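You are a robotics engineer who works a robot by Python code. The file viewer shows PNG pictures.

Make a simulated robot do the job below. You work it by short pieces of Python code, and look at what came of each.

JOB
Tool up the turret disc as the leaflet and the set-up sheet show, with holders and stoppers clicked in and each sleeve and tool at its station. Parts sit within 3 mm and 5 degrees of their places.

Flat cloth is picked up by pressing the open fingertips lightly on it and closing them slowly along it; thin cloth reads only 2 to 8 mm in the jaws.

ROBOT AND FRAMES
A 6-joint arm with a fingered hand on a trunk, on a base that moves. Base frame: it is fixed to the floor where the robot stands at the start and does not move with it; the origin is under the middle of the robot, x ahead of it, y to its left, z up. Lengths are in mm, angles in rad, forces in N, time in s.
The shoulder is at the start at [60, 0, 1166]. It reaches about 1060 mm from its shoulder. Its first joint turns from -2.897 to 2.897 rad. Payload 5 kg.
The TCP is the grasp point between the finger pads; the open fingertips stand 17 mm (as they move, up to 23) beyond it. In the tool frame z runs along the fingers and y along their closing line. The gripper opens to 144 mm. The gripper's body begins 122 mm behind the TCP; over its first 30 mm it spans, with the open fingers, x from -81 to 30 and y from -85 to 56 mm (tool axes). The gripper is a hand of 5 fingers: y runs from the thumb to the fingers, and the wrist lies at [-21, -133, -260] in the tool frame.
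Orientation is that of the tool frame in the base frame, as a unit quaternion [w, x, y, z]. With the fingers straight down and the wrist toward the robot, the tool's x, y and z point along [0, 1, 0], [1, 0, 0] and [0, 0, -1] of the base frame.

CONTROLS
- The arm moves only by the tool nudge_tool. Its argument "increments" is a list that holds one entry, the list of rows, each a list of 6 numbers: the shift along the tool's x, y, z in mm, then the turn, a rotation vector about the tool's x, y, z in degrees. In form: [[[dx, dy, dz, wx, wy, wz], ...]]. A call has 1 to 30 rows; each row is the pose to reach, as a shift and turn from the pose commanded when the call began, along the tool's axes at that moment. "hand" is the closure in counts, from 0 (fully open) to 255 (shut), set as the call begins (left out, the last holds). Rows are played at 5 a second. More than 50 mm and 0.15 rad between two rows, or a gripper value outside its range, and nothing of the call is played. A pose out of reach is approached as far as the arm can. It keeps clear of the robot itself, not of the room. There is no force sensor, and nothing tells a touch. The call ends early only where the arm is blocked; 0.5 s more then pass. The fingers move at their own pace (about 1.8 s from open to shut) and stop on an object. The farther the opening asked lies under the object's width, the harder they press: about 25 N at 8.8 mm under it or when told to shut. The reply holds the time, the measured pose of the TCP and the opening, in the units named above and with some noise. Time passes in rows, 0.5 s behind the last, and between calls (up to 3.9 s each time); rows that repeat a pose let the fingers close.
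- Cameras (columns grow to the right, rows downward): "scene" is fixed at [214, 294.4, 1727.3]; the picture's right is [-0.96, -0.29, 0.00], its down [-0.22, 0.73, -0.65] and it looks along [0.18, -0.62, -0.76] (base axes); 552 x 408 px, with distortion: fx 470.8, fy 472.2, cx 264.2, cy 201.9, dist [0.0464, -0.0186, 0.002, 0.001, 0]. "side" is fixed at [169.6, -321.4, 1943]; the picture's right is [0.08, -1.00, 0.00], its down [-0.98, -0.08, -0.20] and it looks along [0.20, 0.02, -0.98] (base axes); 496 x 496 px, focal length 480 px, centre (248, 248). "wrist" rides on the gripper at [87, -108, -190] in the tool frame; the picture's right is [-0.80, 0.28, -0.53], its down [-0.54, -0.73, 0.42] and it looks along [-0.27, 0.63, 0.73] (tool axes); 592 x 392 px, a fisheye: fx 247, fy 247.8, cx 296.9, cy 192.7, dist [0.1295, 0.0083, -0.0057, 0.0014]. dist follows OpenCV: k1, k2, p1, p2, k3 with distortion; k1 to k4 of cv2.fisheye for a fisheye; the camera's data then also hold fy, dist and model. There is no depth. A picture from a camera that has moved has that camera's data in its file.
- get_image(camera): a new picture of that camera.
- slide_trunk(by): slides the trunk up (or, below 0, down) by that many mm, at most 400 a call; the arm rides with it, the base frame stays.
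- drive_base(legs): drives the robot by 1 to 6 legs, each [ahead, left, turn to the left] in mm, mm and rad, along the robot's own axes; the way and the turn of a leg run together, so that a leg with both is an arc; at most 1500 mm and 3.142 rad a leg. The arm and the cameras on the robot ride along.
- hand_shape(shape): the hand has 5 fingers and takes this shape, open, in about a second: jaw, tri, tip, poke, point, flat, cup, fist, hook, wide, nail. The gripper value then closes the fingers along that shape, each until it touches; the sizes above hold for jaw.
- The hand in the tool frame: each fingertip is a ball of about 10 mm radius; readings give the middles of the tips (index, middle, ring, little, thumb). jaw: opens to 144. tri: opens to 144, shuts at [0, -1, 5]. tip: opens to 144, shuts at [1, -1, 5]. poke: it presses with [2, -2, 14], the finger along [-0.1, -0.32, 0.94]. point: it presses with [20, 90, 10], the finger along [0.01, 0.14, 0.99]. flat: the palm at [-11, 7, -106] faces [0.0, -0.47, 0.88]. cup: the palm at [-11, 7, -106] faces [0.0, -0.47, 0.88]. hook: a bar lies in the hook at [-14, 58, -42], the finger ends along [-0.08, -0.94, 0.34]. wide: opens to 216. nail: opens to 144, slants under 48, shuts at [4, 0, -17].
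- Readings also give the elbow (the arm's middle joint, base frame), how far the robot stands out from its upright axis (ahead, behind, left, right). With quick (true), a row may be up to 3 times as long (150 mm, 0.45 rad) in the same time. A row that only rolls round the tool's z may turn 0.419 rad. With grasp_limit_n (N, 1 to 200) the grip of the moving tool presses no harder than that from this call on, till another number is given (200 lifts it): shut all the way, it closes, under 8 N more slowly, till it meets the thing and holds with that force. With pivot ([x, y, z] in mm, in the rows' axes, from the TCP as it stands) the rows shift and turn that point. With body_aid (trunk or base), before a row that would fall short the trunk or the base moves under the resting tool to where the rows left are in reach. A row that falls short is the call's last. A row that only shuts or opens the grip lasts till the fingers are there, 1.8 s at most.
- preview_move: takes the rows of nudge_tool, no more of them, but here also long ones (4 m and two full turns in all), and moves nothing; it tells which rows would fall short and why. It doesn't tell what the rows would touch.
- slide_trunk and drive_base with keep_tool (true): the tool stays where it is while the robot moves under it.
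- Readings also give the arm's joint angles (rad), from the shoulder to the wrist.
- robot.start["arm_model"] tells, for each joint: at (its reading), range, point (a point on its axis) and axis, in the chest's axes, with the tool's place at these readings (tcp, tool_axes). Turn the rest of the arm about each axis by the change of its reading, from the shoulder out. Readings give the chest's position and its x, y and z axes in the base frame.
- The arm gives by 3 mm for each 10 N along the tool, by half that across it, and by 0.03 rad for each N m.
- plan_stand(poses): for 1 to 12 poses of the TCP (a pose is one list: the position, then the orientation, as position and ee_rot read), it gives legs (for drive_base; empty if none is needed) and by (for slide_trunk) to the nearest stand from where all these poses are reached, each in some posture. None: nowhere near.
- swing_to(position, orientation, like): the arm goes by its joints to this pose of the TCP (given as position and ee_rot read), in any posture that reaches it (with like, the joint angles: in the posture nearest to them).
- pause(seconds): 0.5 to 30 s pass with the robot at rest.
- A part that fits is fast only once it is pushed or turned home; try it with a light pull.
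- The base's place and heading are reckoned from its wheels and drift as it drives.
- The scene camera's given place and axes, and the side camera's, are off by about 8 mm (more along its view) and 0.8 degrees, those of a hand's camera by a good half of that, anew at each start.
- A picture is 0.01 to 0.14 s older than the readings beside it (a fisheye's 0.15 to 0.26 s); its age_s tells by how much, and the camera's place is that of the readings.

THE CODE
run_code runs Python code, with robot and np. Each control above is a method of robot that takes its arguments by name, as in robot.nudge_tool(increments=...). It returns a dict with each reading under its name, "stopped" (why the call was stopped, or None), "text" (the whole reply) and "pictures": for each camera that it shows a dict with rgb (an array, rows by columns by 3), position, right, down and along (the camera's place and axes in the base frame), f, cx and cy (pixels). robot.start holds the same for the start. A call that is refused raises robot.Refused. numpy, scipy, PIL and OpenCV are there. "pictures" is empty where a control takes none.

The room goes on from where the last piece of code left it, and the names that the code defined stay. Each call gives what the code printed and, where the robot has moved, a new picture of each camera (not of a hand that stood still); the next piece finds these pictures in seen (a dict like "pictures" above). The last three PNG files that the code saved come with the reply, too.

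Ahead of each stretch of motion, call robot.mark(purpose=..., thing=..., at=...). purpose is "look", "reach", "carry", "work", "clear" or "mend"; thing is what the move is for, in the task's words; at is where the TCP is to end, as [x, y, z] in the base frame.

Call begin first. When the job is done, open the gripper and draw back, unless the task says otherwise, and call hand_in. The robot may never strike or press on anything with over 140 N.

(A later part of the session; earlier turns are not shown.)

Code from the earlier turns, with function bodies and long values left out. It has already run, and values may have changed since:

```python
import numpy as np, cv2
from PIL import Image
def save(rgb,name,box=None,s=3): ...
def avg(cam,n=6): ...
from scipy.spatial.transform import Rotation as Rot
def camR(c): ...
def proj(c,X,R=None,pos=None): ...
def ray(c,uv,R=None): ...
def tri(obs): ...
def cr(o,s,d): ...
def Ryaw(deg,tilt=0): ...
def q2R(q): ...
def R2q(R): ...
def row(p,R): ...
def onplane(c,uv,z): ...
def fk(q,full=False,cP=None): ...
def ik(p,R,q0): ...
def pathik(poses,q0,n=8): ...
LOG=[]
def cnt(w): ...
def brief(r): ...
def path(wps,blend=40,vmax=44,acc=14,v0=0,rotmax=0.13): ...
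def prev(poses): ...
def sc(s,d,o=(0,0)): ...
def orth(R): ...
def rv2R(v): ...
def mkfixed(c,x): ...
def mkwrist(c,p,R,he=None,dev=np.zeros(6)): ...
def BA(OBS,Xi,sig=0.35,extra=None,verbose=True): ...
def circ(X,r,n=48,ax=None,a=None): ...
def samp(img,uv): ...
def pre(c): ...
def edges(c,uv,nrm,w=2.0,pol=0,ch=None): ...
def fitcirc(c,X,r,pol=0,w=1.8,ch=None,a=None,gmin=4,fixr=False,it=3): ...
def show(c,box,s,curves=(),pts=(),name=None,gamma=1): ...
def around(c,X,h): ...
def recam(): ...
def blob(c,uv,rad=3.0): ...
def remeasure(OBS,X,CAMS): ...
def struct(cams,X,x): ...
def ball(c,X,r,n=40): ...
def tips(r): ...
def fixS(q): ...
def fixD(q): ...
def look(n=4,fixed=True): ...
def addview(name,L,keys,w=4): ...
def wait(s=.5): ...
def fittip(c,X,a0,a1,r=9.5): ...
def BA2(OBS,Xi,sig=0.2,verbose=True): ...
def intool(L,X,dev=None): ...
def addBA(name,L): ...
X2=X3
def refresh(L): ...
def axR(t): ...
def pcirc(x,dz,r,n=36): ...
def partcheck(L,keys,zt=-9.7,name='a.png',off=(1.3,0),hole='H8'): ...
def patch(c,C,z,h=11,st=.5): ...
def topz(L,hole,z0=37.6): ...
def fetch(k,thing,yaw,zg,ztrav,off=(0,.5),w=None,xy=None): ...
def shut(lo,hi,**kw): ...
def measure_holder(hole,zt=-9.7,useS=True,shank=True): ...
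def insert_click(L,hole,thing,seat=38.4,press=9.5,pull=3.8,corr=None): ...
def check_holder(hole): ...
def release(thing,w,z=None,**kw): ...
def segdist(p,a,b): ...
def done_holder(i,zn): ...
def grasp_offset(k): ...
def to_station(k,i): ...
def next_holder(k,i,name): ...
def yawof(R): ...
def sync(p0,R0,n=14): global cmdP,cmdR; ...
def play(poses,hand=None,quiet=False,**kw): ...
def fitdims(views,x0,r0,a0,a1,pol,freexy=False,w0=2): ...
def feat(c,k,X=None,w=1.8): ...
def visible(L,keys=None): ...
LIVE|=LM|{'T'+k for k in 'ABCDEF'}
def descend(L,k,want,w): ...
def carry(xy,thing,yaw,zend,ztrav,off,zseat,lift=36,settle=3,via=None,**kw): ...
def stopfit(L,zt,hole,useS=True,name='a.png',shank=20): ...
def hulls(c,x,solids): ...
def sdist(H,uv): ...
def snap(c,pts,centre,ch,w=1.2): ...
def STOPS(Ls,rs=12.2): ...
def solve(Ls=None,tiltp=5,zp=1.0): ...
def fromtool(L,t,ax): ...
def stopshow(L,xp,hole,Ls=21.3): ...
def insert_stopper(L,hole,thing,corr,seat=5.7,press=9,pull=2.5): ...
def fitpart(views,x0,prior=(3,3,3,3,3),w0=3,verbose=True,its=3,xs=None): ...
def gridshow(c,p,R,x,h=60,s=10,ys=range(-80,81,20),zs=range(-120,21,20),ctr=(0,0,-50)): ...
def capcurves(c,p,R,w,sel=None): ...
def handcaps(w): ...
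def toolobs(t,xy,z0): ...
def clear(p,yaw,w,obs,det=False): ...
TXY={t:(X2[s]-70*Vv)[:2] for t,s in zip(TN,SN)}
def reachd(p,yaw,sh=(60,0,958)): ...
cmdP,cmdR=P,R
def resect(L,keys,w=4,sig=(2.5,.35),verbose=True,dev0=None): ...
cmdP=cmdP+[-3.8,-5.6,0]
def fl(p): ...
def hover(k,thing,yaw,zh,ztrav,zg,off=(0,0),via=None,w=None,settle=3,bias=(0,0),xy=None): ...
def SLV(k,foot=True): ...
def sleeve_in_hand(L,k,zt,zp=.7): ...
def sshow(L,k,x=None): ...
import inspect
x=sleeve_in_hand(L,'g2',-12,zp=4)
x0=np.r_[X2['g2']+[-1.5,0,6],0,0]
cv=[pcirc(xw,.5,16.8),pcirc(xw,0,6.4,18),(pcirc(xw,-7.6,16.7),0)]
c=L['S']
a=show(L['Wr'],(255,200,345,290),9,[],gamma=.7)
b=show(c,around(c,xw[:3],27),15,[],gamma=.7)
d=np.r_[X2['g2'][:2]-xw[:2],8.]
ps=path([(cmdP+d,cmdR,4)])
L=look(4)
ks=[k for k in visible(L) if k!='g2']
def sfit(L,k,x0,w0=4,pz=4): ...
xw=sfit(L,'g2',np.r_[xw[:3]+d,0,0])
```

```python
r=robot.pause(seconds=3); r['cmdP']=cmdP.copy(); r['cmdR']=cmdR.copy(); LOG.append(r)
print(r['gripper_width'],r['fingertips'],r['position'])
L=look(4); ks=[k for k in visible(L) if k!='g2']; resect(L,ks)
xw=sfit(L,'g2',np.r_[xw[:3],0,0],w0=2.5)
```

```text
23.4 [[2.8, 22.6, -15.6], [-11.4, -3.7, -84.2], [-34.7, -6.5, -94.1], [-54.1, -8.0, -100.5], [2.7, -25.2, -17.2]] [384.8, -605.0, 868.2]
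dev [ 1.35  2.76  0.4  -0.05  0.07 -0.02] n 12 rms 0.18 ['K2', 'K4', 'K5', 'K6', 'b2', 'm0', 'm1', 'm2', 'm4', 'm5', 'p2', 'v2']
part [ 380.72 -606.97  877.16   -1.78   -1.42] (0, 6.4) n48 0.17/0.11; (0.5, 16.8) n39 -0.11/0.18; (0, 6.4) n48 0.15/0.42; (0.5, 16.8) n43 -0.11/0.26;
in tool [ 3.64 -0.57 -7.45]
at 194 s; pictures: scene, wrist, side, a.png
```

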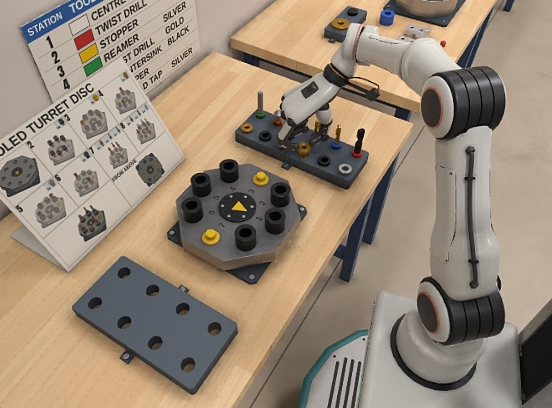

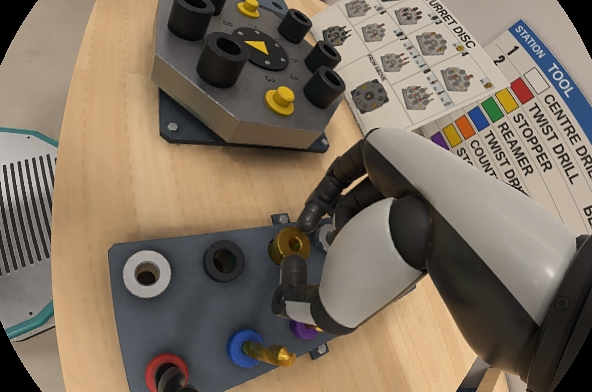

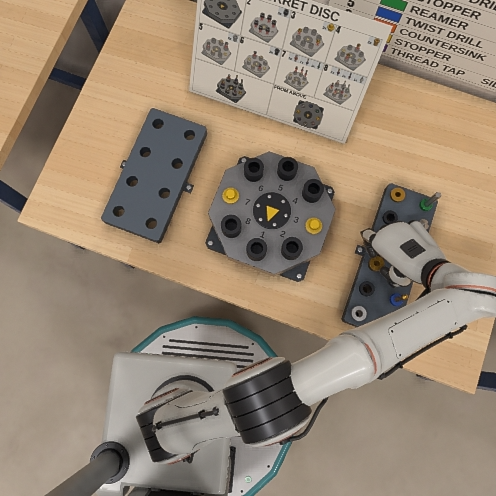

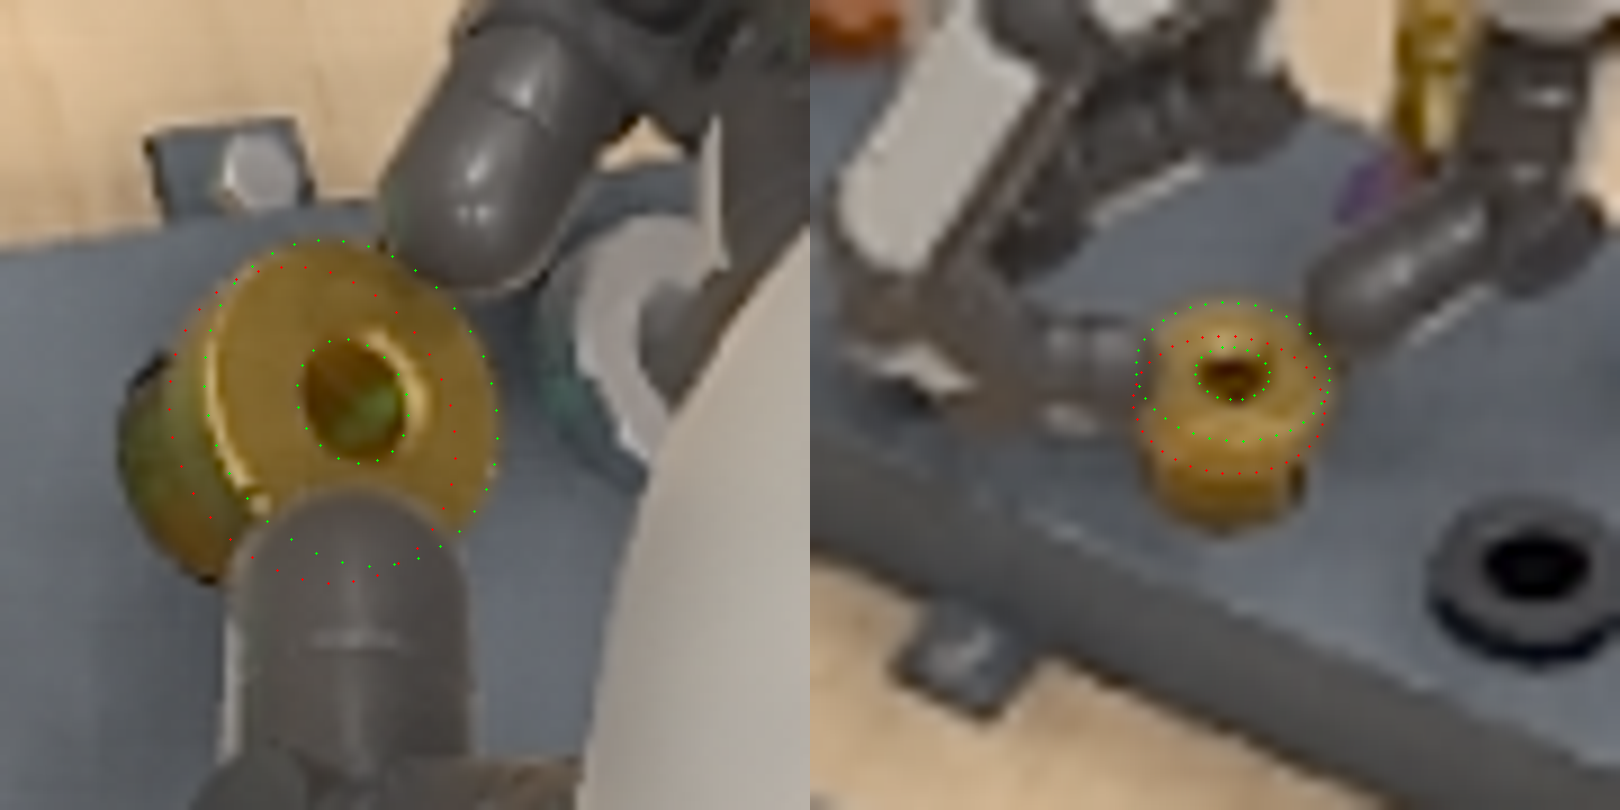

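```python
LIVE.discard('g2') if hasattr(LIVE,'discard') else LIVE.remove('g2')
r=carry(X2['K1'][:2]-[1,2],'gold sleeve',35,958,972,(3.6,-.6),921,lift=20)
L=look(4); ks=visible(L); resect(L,ks)
x0=np.r_[fromtool(L,[3.6,-.6,-7.5]),0,0]
xw=sfit(L,'g2',x0,w0=2.5,pz=1); print('to K1',(X2['K1']-xw[:3]).round(2))
```

```text
t 197.8 pos [387.0, -332.3, 956.9] cmd [ 383.3 -336.9  958. ] d [ 3.7  4.6 -1.1] rot err [-0.05  0.15 -0.03] w 22.8 stop None
   tips [2.5, 21.9, -15.4] [-11.4, -3.7, -84.2] [2.4, -25.1, -17.1] q [0.688, -0.211, 0.0, 2.107, 0.304, 1.356, -1.939] chest [-51.3, -193.5, 957.9]
   !! joints allow a turn about the tool's z of: [0.524, -1.047]
dev [ 1.15  2.52 -0.08 -0.09 -0.23 -0.11] n 10 rms 0.09 ['TA', 'TB', 'TC', 'TD', 'TE', 'TF', 'g1', 'p2', 'p8', 'tr']
Traceback (most recent call last):
  File "code90", line 5, in <module>
    x0=np.r_[fromtool(L,[3.6,-.6,-7.5]),0,0]
             ~~~~~~~~^^^^^^^^^^^^^^^^^^
TypeError: fromtool() missing 1 required positional argument: 'ax'
at 198 s; pictures: scene, wrist, side
```

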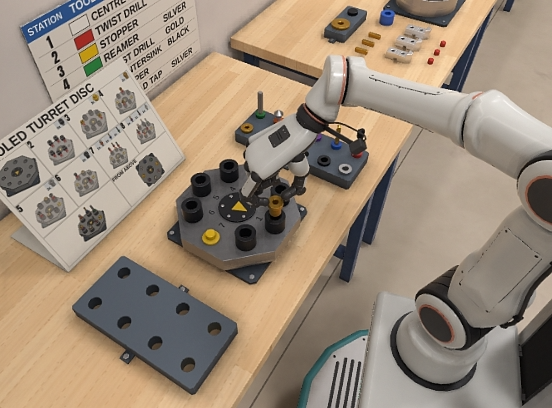

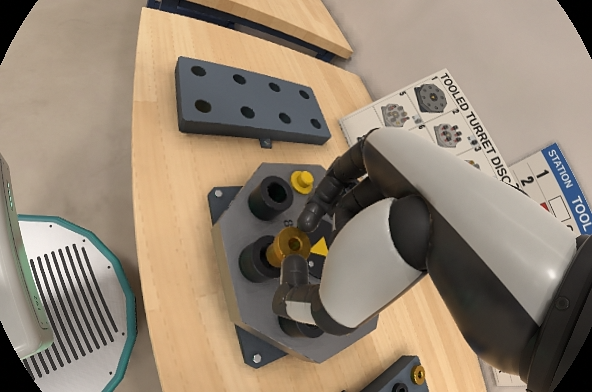

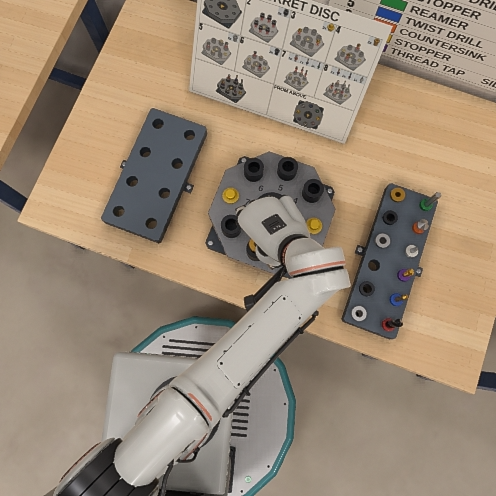

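```python
def tw(L,v): return L['p']+L['dev'][:3]+rv2R(np.radians(L['dev'][3:]))@L['R']@np.array(v,float)
x0=np.r_[tw(L,[3.6,-.6,-7.5]),0,0]
xw=sfit(L,'g2',x0,w0=2.5,pz=1); print('to K1',(X2['K1']-xw[:3]).round(2))
def sview(L,xw,K,Ls=22,rs=12.2,k='g'):
    rb={'g':6.4,'v':8.1,'b':9.9}[k[0]]
    xk=np.r_[X2[K],0,0]
    cv=[pcirc(xw,.5,16.8),pcirc(xw,0,rb,18),(pcirc(xw,-7.6-Ls,rs),0),pcirc(xk,0,13,24),pcirc(xk,.5,22.9)]
    a=show(L['Wr'],(230,205,330,305),8,cv,gamma=.55); c=L['S']; b=show(c,around(c,xw[:3]-[0,0,25],25),16,cv,gamma=.55)
    Image.fromarray(np.hstack([a,b])).save('a.png')
    a=show(L['Wr'],(230,205,330,305),8,[],gamma=.55); b=show(c,around(c,xw[:3]-[0,0,25],25),16,[],gamma=.55)
    Image.fromarray(np.hstack([a,b])).save('b.png')
sview(L,xw,'K1')
```

```text
part [ 381.86 -331.96  966.25   -4.26    1.21] (0, 6.4) n48 0.13/0.33; (0.5, 16.8) n36 -0.01/0.38; (0, 6.4) n48 0.08/0.13; (0.5, 16.8) n44 -0.12/0.36;
in tool [ 3.4  -0.72 -8.34]
to K1 [ -0.13  -0.3  -46.79]
at 198 s; pictures: a.png, b.png
```

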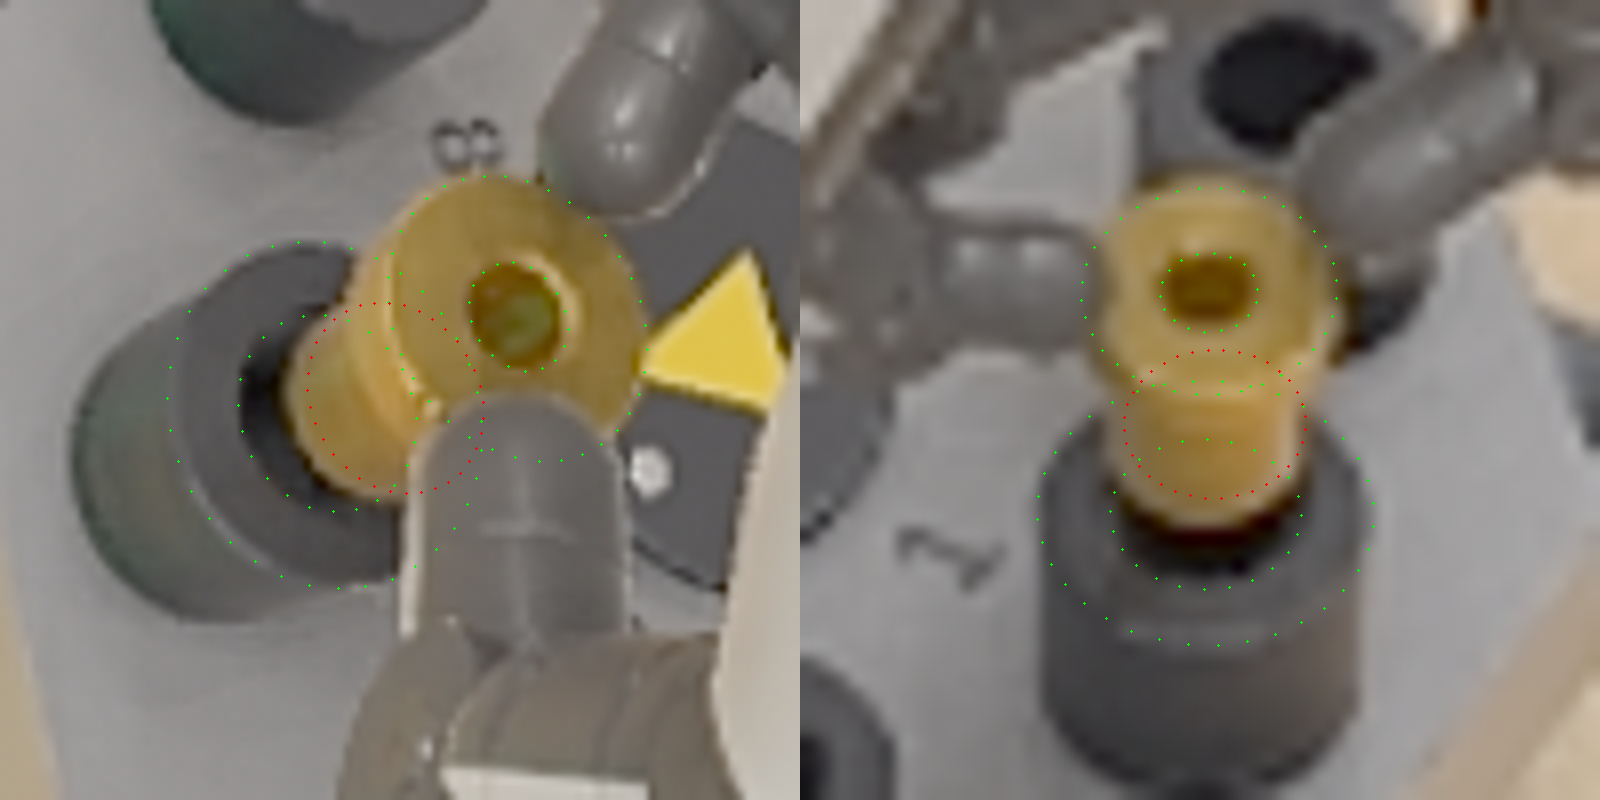

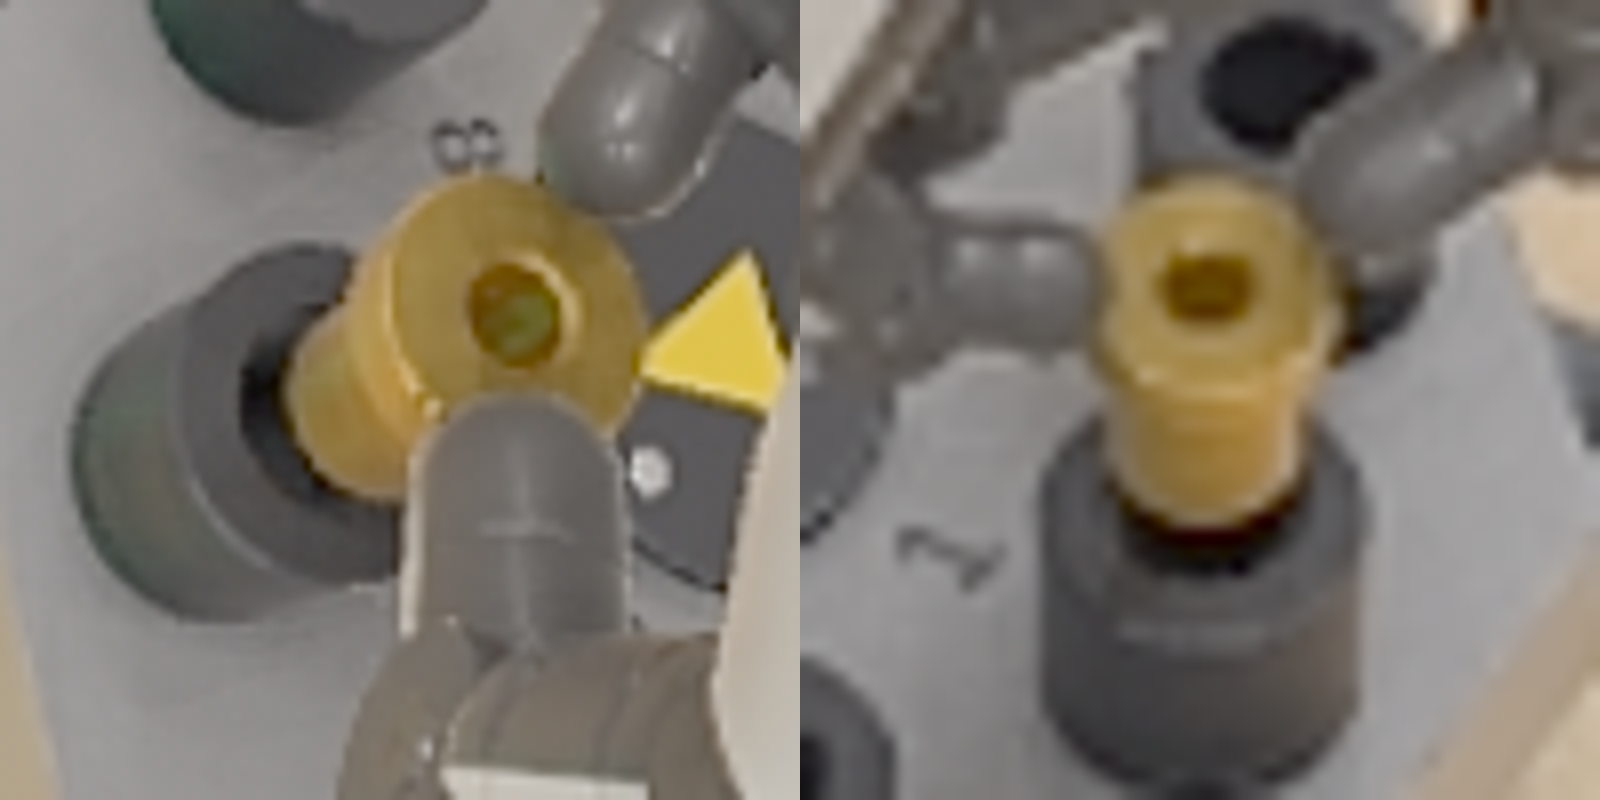

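```python
for Ls in (25,26,27,28,29):
  for rs in (12.5,):
    csW=SLV('g2',False)+[(-7.6-Ls,rs,-65,30,-1)]; csS=SLV('g2',False)+[(-7.6-Ls,rs,-70,70,-1)]
    x_,M=fitpart([(L['Wr'],csW,1),(L['S'],csS,1)],np.r_[xw[:3],0,0],prior=(3,3,1.5,8,8),w0=2.5)
    b=pcirc(x_,-7.6-Ls,0,2)[0]; print(Ls,rs,'bottom',b.round(2),'to K',(X2['K1']-b).round(2))
```

```text
part [ 381.83 -331.94  966.19   -2.99    2.1 ] (0, 6.4) n48 0.12/0.30; (0.5, 16.8) n37 -0.04/0.31; (-32.6, 12.5) n13 -0.26/0.17; (0, 6.4) n48 0.02/0.15; (0.5, 16.8) n44 -0.17/0.39; (-32.6, 12.5) n19 -0.62/0.24;
25 12.5 bottom [ 380.63 -333.64  933.66] to K [  1.1    1.38 -14.2 ]
part [ 381.93 -331.98  966.09   -3.      1.18] (0, 6.4) n48 0.14/0.31; (0.5, 16.8) n38 0.04/0.34; (-33.6, 12.5) n13 -0.15/0.16; (0, 6.4) n48 0.01/0.17; (0.5, 16.8) n42 -0.23/0.39; (-33.6, 12.5) n19 -0.40/0.14;
26 12.5 bottom [ 381.23 -333.74  932.54] to K [  0.49   1.47 -13.08]
part [ 381.9  -331.99  966.13   -3.13    0.28] (0, 6.4) n48 0.15/0.34; (0.5, 16.8) n36 0.16/0.35; (-34.6, 12.5) n13 -0.06/0.11; (0, 6.4) n48 0.04/0.16; (0.5, 16.8) n43 -0.21/0.39; (-34.6, 12.5) n19 -0.11/0.18;
27 12.5 bottom [ 381.73 -333.88  931.58] to K [ -0.01   1.61 -12.12]
part [ 381.8  -331.95  966.24   -3.58   -0.59] (0, 6.4) n48 0.18/0.30; (0.5, 16.8) n37 0.13/0.39; (-35.6, 12.5) n13 -0.00/0.15; (0, 6.4) n48 0.05/0.17; (0.5, 16.8) n44 -0.14/0.37; (-35.6, 12.5) n19 -0.02/0.12;
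28 12.5 bottom [ 382.17 -334.17  930.71] to K [ -0.44   1.9  -11.25]
part [ 381.71 -331.9   966.34   -4.14   -1.39] (0, 6.4) n48 0.21/0.26; (0.5, 16.8) n38 0.21/0.48; (-36.6, 12.5) n13 0.04/0.20; (0, 6.4) n48 0.06/0.15; (0.5, 16.8) n44 -0.10/0.33; (-36.6, 12.5) n19 0.13/0.12;
29 12.5 bottom [ 382.59 -334.54  929.85] to K [ -0.87   2.28 -10.39]
at 198 s; pictures: none, as the robot has not moved
```

```python
LSH=27.5
def sfit2(L,k,x0,w0=2.5,pz=1.5,useS=True,aW=(-65,30),aS=(-70,70),pol=-1):
    csW=SLV(k,False)+[(-7.6-LSH,12.5,*aW,pol)]; csS=SLV(k,False)+[(-7.6-LSH,12.5,*aS,pol)]
    x_,M=fitpart([(L['Wr'],csW,1)]+([(L['S'],csS,1)] if useS else []),x0,prior=(3,3,pz,8,8),w0=w0)
    print('in tool',intool(L,x_[:3]).round(2)); return x_
def place_pose(L,x,target,frac=1.):
    """commanded pose that brings the held part (ref x[:3], lean x[3:]) upright to target"""
    Rc=Rot.from_rotvec(-frac*Rot.from_matrix(axR(x[3:])).as_rotvec()).as_matrix()
    tcp=L['p']+L['dev'][:3]
    return np.array(target)+Rc@(tcp-x[:3])-L['dev'][:3], Rc@L['R']
def insert(L,x,xy,zentry,zseat,frac=1.,v=7,settle=2):
    p1,R1=place_pose(L,x,np.r_[xy,zentry],frac); p2=p1+[0,0,zseat-zentry]
    print('shift',(p1-cmdP).round(2),'turn',np.degrees(Rot.from_matrix(R1@cmdR.T).as_rotvec()).round(1))
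    ps=path([(p1,R1,4),(p1-[0,0,10],R1,4),(p2,R1,v)],blend=[2,2])
    return play(ps+ps[-1:]*settle)
xw=sfit2(L,'g2',np.r_[xw[:3],0,0])
r=insert(L,xw,X2['K1'][:2],920.5+7.6+LSH+3,928.3)
L=look(3); ks=visible(L); resect(L,ks)
xw=sfit(L,'g2',np.r_[X2['K1'][:2],928.6,0,0],w0=2.5,pz=2); print('to K1',(X2['K1']-xw[:3]).round(2))
```

```text
part [ 381.86 -331.98  966.18   -3.31   -0.15] (0, 6.4) n48 0.16/0.33; (0.5, 16.8) n36 0.20/0.36; (-35.1, 12.5) n13 -0.03/0.10; (0, 6.4) n48 0.05/0.16; (0.5, 16.8) n44 -0.16/0.39; (-35.1, 12.5) n19 -0.07/0.11;
in tool [ 3.39 -0.73 -8.27]
shift [-0.16  0.19 -7.71] turn [ 3.3  0.2 -0. ]
t 200.5 pos [386.8, -331.3, 920.1] cmd [ 383.1 -336.7  920. ] d [3.7 5.4 0.1] rot err [-0.28 -0.05 -0.08] w 23.2 stop None
   tips [2.5, 21.9, -15.4] [-11.4, -3.7, -84.2] [3.9, -24.8, -17.2] q [0.712, -0.148, 0.0, 2.155, 0.382, 1.318, -2.014] chest [-51.4, -193.5, 958.0]
   !! joints allow a turn about the tool's z of: [0.873, -1.047]
dev [ 2.31  2.11 -0.13 -0.33 -0.28 -0.06] n 9 rms 0.11 ['TA', 'TB', 'TC', 'TD', 'TE', 'TF', 'g1', 'p2', 'p8']
part [ 381.89 -332.04  929.14   -1.22    0.18] (0, 6.4) n48 0.20/0.13; (0.5, 16.8) n38 -0.14/0.20; (0, 6.4) n48 0.02/0.22; (0.5, 16.8) n43 -0.21/0.14;
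in tool [ 4.48 -1.16 -9.14]
to K1 [-0.17 -0.23 -9.68]
at 201 s; pictures: scene, wrist, side, a.png
```

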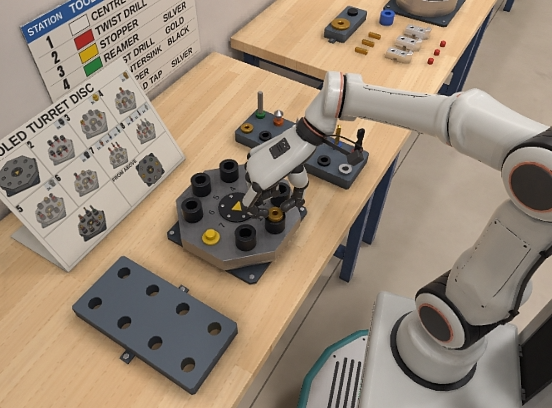

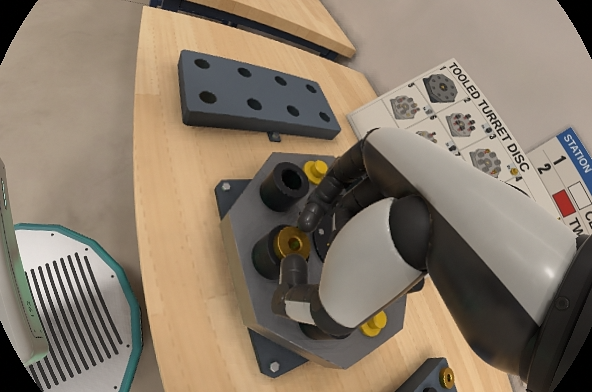

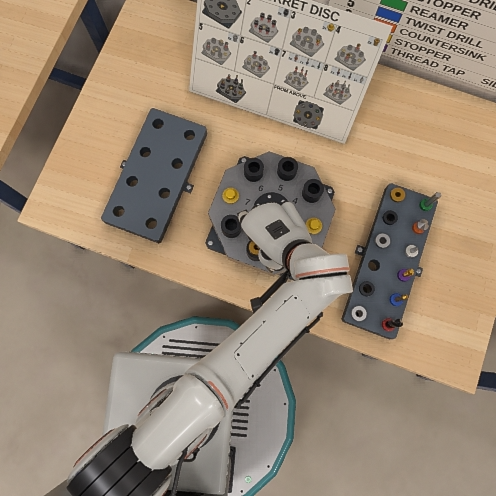

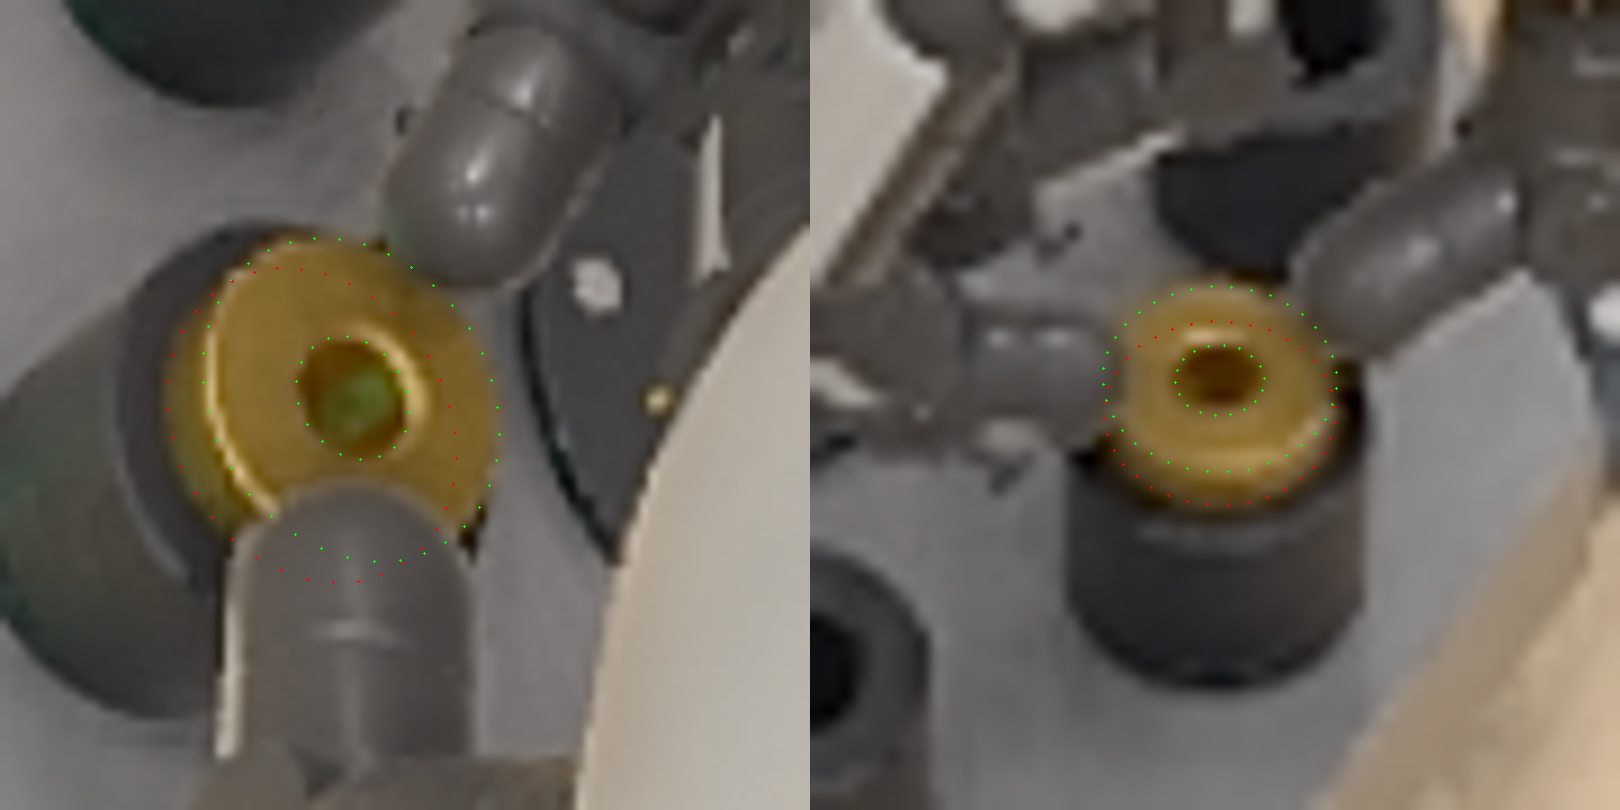

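```python
r=release('gold sleeve',43)
if r['gripper_width']<39: r=play([(cmdP.copy(),cmdR)])
LIVE.discard('K1')
L=look(4); ks=visible(L); resect(L,ks)
xw=sfit(L,'g2',np.r_[X2['K1'][:2],928.6,0,0],w0=2.5,pz=2); print('to K1',(X2['K1']-xw[:3]).round(2)); X2['S1']=xw[:3].copy()
def nailcaps(w=43):
    t=w/2+11; caps=[]
    def chain(pts,r): 
        for a,b in zip(pts[:-1],pts[1:]): caps.append((np.array(a,float),np.array(b,float),r))
    chain([(2,t-1,-16.5),(5,t+22,-24),(8,t+38,-50),(17,50,-88)],10.5)
    chain([(-8,53,-83),(-12,45,-50),(-13,15,-48),(-13.5,-5,-67)],10.5)
    chain([(-32,48,-86),(-36,39,-52),(-36,1,-52),(-36,-9,-78)],10.5)
    chain([(-57,36,-90),(-61,29,-56),(-57,-3,-61),(-52,-10,-87)],10.5)
    chain([(2,-t-1,-18),(2,-t-30,-32),(4,-t-22,-66)],11.5)
    chain([(5,-t-16,-75),(8,-33,-105)],21)
    for x in (14,-12,-38,-60): chain([(x,40,-108),(x*.6-8,-70,-168)],20)
    return caps
def capshow(L,caps,fn='b.png'):
    ims=[]
    for c,box,z in ((L['Wr'],(250,120,480,350),3.5),(L['S'],around(L['S'],tw(L,[0,0,-55]),50),8)):
        cv=[]
        for a,b,rr in caps:
            cv.append(np.array([tw(L,p) for p in np.linspace(a,b,10)]))
            for e in (a,b):
                E=tw(L,e); d=E-c['position']; d/=np.linalg.norm(d); u=np.cross(d,[0,0,1]); u/=np.linalg.norm(u); v=np.cross(d,u)
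                an=np.linspace(0,2*np.pi,24); cv.append((E+rr*(np.cos(an)[:,None]*u+np.sin(an)[:,None]*v),0))
        ims.append(show(c,box,z,cv,gamma=.7))
    h=min(i.shape[0] for i in ims); Image.fromarray(np.hstack([i[:h] for i in ims])).save(fn)
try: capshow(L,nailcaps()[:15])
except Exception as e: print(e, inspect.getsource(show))
```

```text
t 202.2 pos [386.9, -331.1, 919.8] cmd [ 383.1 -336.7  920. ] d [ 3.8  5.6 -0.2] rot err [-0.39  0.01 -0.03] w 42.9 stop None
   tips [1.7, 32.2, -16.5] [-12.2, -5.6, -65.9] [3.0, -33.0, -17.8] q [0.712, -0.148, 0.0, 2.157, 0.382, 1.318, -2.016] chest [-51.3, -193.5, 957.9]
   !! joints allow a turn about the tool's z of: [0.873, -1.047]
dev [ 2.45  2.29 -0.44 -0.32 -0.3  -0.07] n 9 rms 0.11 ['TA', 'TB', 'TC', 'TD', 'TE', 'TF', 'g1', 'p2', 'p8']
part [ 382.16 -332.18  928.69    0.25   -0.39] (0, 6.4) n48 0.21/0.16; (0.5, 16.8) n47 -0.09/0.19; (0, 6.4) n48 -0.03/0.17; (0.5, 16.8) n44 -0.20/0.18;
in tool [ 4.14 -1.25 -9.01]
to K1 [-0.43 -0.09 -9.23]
at 202 s; pictures: scene, wrist, side, a.png, b.png
```

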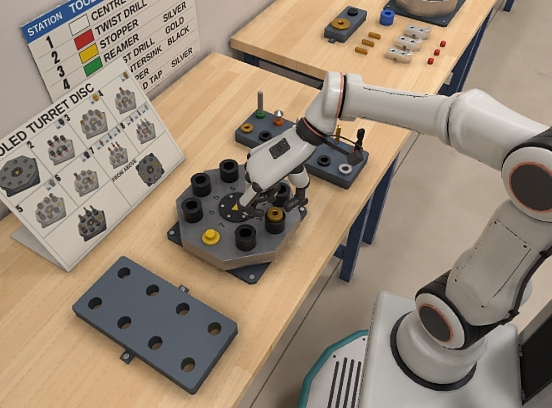

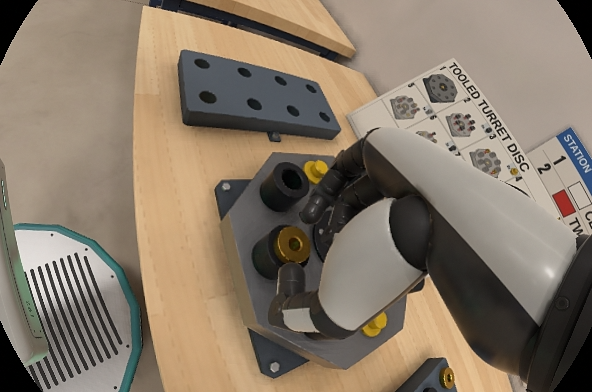

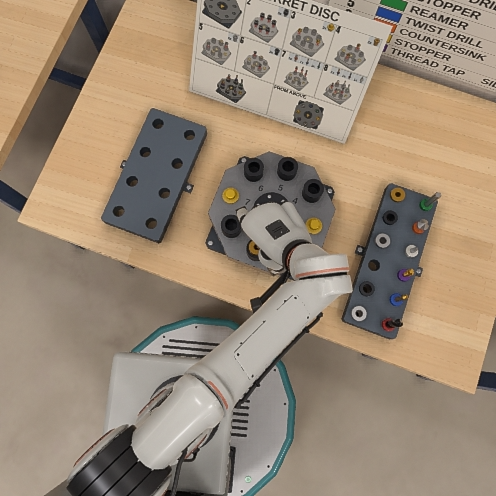

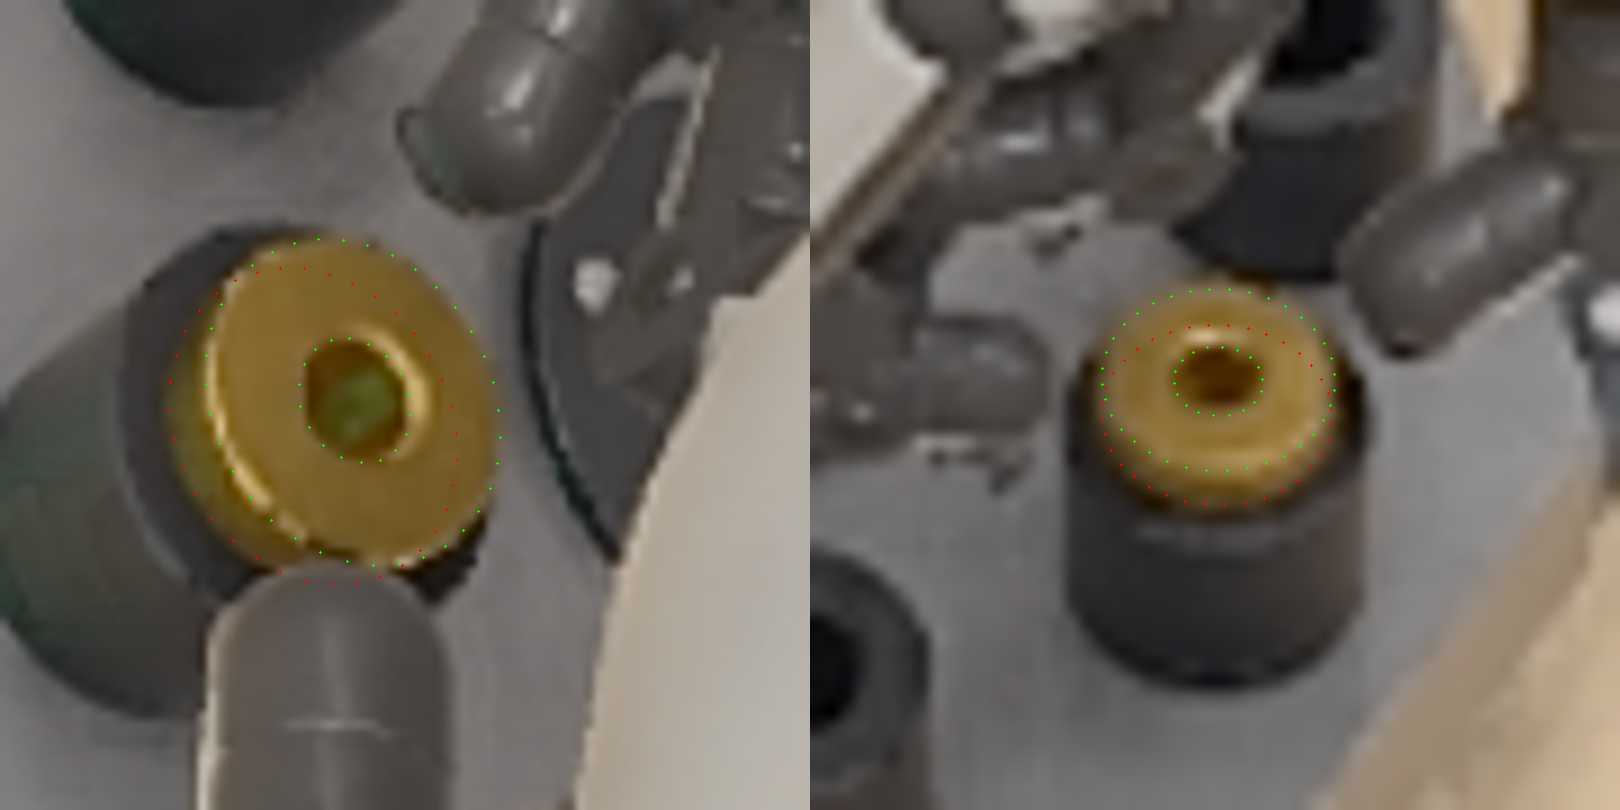

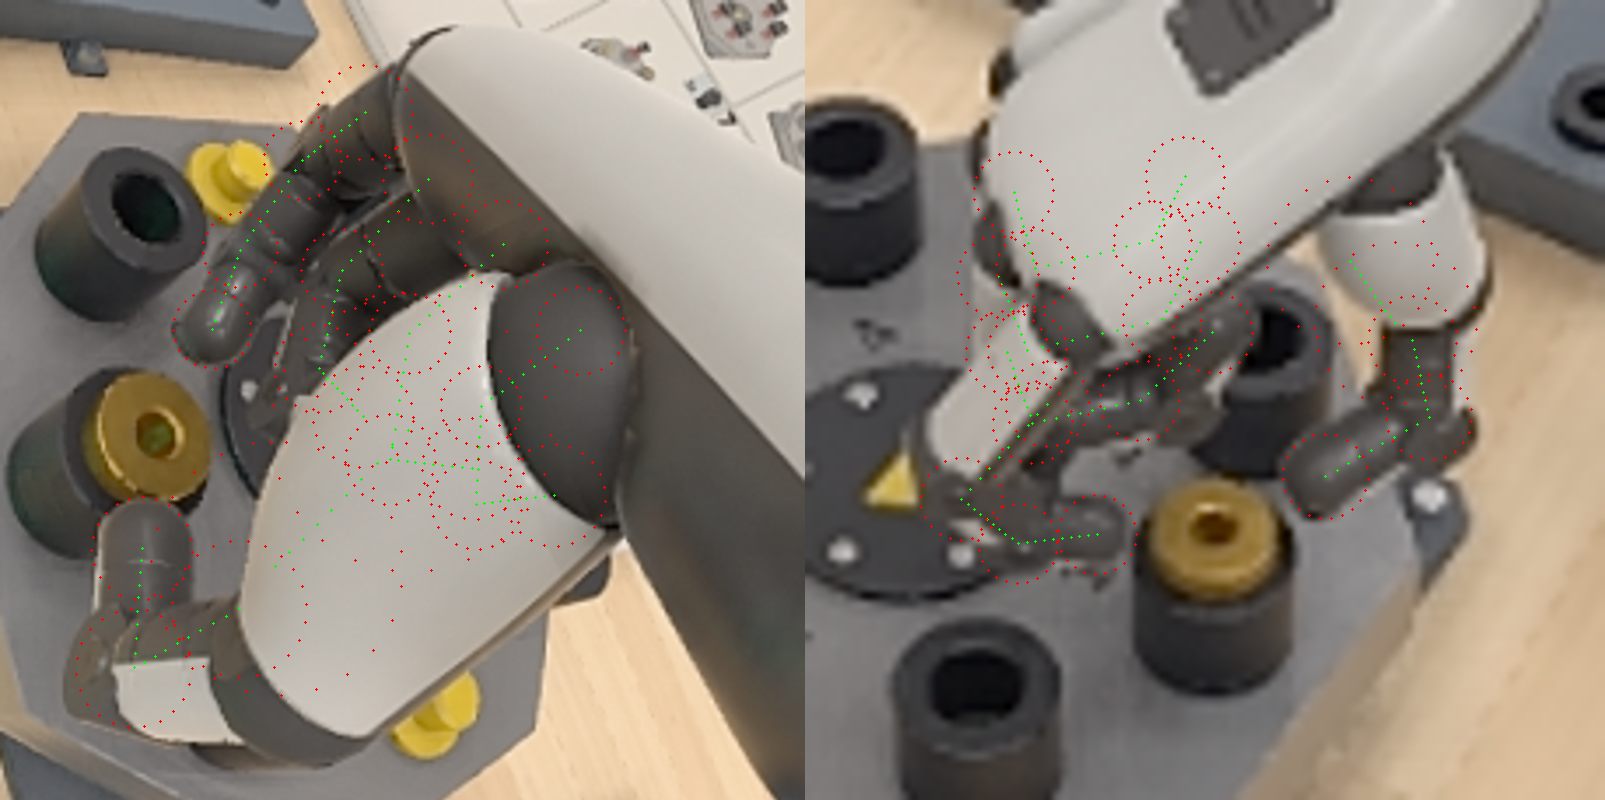

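```python
def nailcaps(w=43):
    t=w/2+11; caps=[]
    def chain(pts,r): 
        for a,b in zip(pts[:-1],pts[1:]): caps.append((np.array(a,float),np.array(b,float),r))
    chain([(2,t-1,-16.5),(5,t+22,-24),(8,t+36,-50),(17,50,-88)],10.5)
    chain([(-8,53,-83),(-12,45,-50),(-13,15,-48),(-13.5,-5,-67)],10.5)
    chain([(-32,48,-86),(-36,39,-52),(-36,1,-52),(-36,-9,-78)],10.5)
    chain([(-57,36,-90),(-61,29,-56),(-57,-3,-61),(-52,-10,-87)],10.5)
    chain([(2,-t-1,-18),(2,-t-33,-30),(3,-t-31,-60)],12)
    chain([(5,-t-28,-82),(10,-48,-115)],20)
    for x in (14,-12,-38,-60): chain([(x,40,-108),(x*.6-8,-70,-168)],20)
    return caps
capshow(L,nailcaps()[12:15])
def clearN(p,yaw,w,obs,capsf=nailcaps):
    R=Ryaw(yaw); best=(1e9,None,None)
    for i,(a,b,r) in enumerate(capsf(w)):
        P=p+np.linspace(a,b,12)@R.T
        for j,(xy,z0,z1,ro) in enumerate(obs):
            dr=np.maximum(np.linalg.norm(P[:,:2]-xy,axis=1)-ro,0); dz=np.maximum(P[:,2]-z1,0)
            d=(np.hypot(dr,dz)-r).min()
            if d<best[0]: best=(round(d,1),i,j)
    return best
obsT=[o for t in TXY for o in toolobs(t,TXY[t],853.5)]
for k in ('g1','b1','v1','g2','b2','v2'):
    out=[]
    for yaw in (10,15,20,25,30,35,45,55):
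        p=np.r_[X2[k][:2],846]-Ryaw(yaw)@[3,-.7,0]
        out.append('%d:%s'%(yaw,min(clearN(p+[0,0,h],yaw,43,obsT) for h in range(0,100,5))[0]))
    print(k,out)
```

```text
g1 ['10:4.9', '15:9.3', '20:8.0', '25:4.9', '30:3.0', '35:2.8', '45:6.9', '55:-0.9']
b1 ['10:5.5', '15:10.2', '20:7.8', '25:5.4', '30:4.1', '35:4.1', '45:7.8', '55:-2.6']
v1 ['10:2.9', '15:5.7', '20:7.9', '25:5.8', '30:4.4', '35:4.2', '45:7.5', '55:-0.2']
g2 ['10:7.4', '15:12.1', '20:8.8', '25:6.1', '30:4.7', '35:4.5', '45:7.8', '55:-0.2']
b2 ['10:6.8', '15:9.8', '20:8.1', '25:5.5', '30:3.8', '35:3.0', '45:5.1', '55:-0.2']
v2 ['10:2.9', '15:7.3', '20:11.9', '25:15.3', '30:16.0', '35:17.1', '45:7.5', '55:-2.9']
at 202 s; pictures: b.png
```

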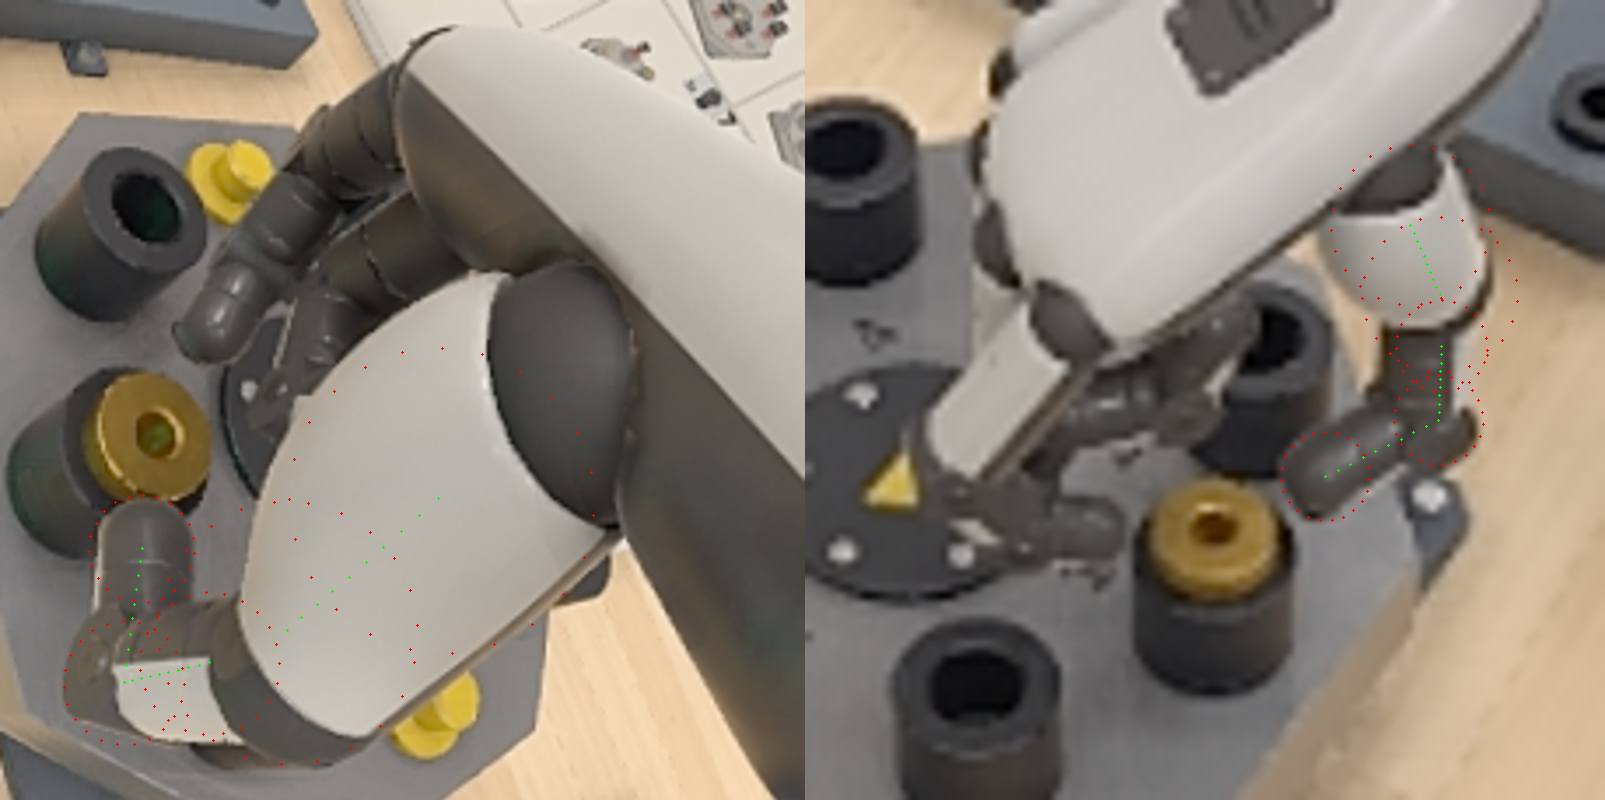

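```python
OFFN=(3.,-.7)
def atsleeve(k):
    L=look(4); ks=[j for j in visible(L) if j!=k]; resect(L,ks)
    x_,M=fitpart([(L['Wr'],SLV(k,False),1)],np.r_[X2[k],0,0],prior=(3,3,.2,.3,.3),w0=2.5)
    print('sleeve moved',(x_[:3]-X2[k]).round(2),'in tool',intool(L,x_[:3]).round(2)); X2[k][:2]=x_[:2]; sshow(L,k); return L
r=hover('g1','gold sleeve',17,866,950,845.5,off=OFFN,bias=(1.3,3.3))
L=atsleeve('g1')
```

```text
t 206.7 pos [558.0, -656.2, 865.8] cmd [ 553.5 -660.6  866. ] d [ 4.5  4.4 -0.2] rot err [ 0.16  0.02 -0.01] w 42.9 stop None
   tips [1.7, 32.2, -16.5] [-12.2, -5.6, -65.9] [3.0, -33.0, -17.8] q [0.881, 0.738, 0.0, 1.091, 0.288, 1.335, -1.791] chest [-51.1, -196.1, 958.2]
   !! joints allow a turn about the tool's z of: [2.793, -0.524]
dev [ 2.42  2.69 -0.42 -0.17 -0.02 -0.02] n 6 rms 0.27 ['K4', 'b1', 'm0', 'm1', 'm2', 'v1']
part [ 553.35 -654.39  861.77   -0.05   -0.05] (0, 6.4) n48 0.04/0.14; (0.5, 16.8) n40 -0.16/0.18;
sleeve moved [0.05 0.21 0.02] in tool [ 4.11 -1.48  3.79]
at 207 s; pictures: scene, wrist, side, a.png
```

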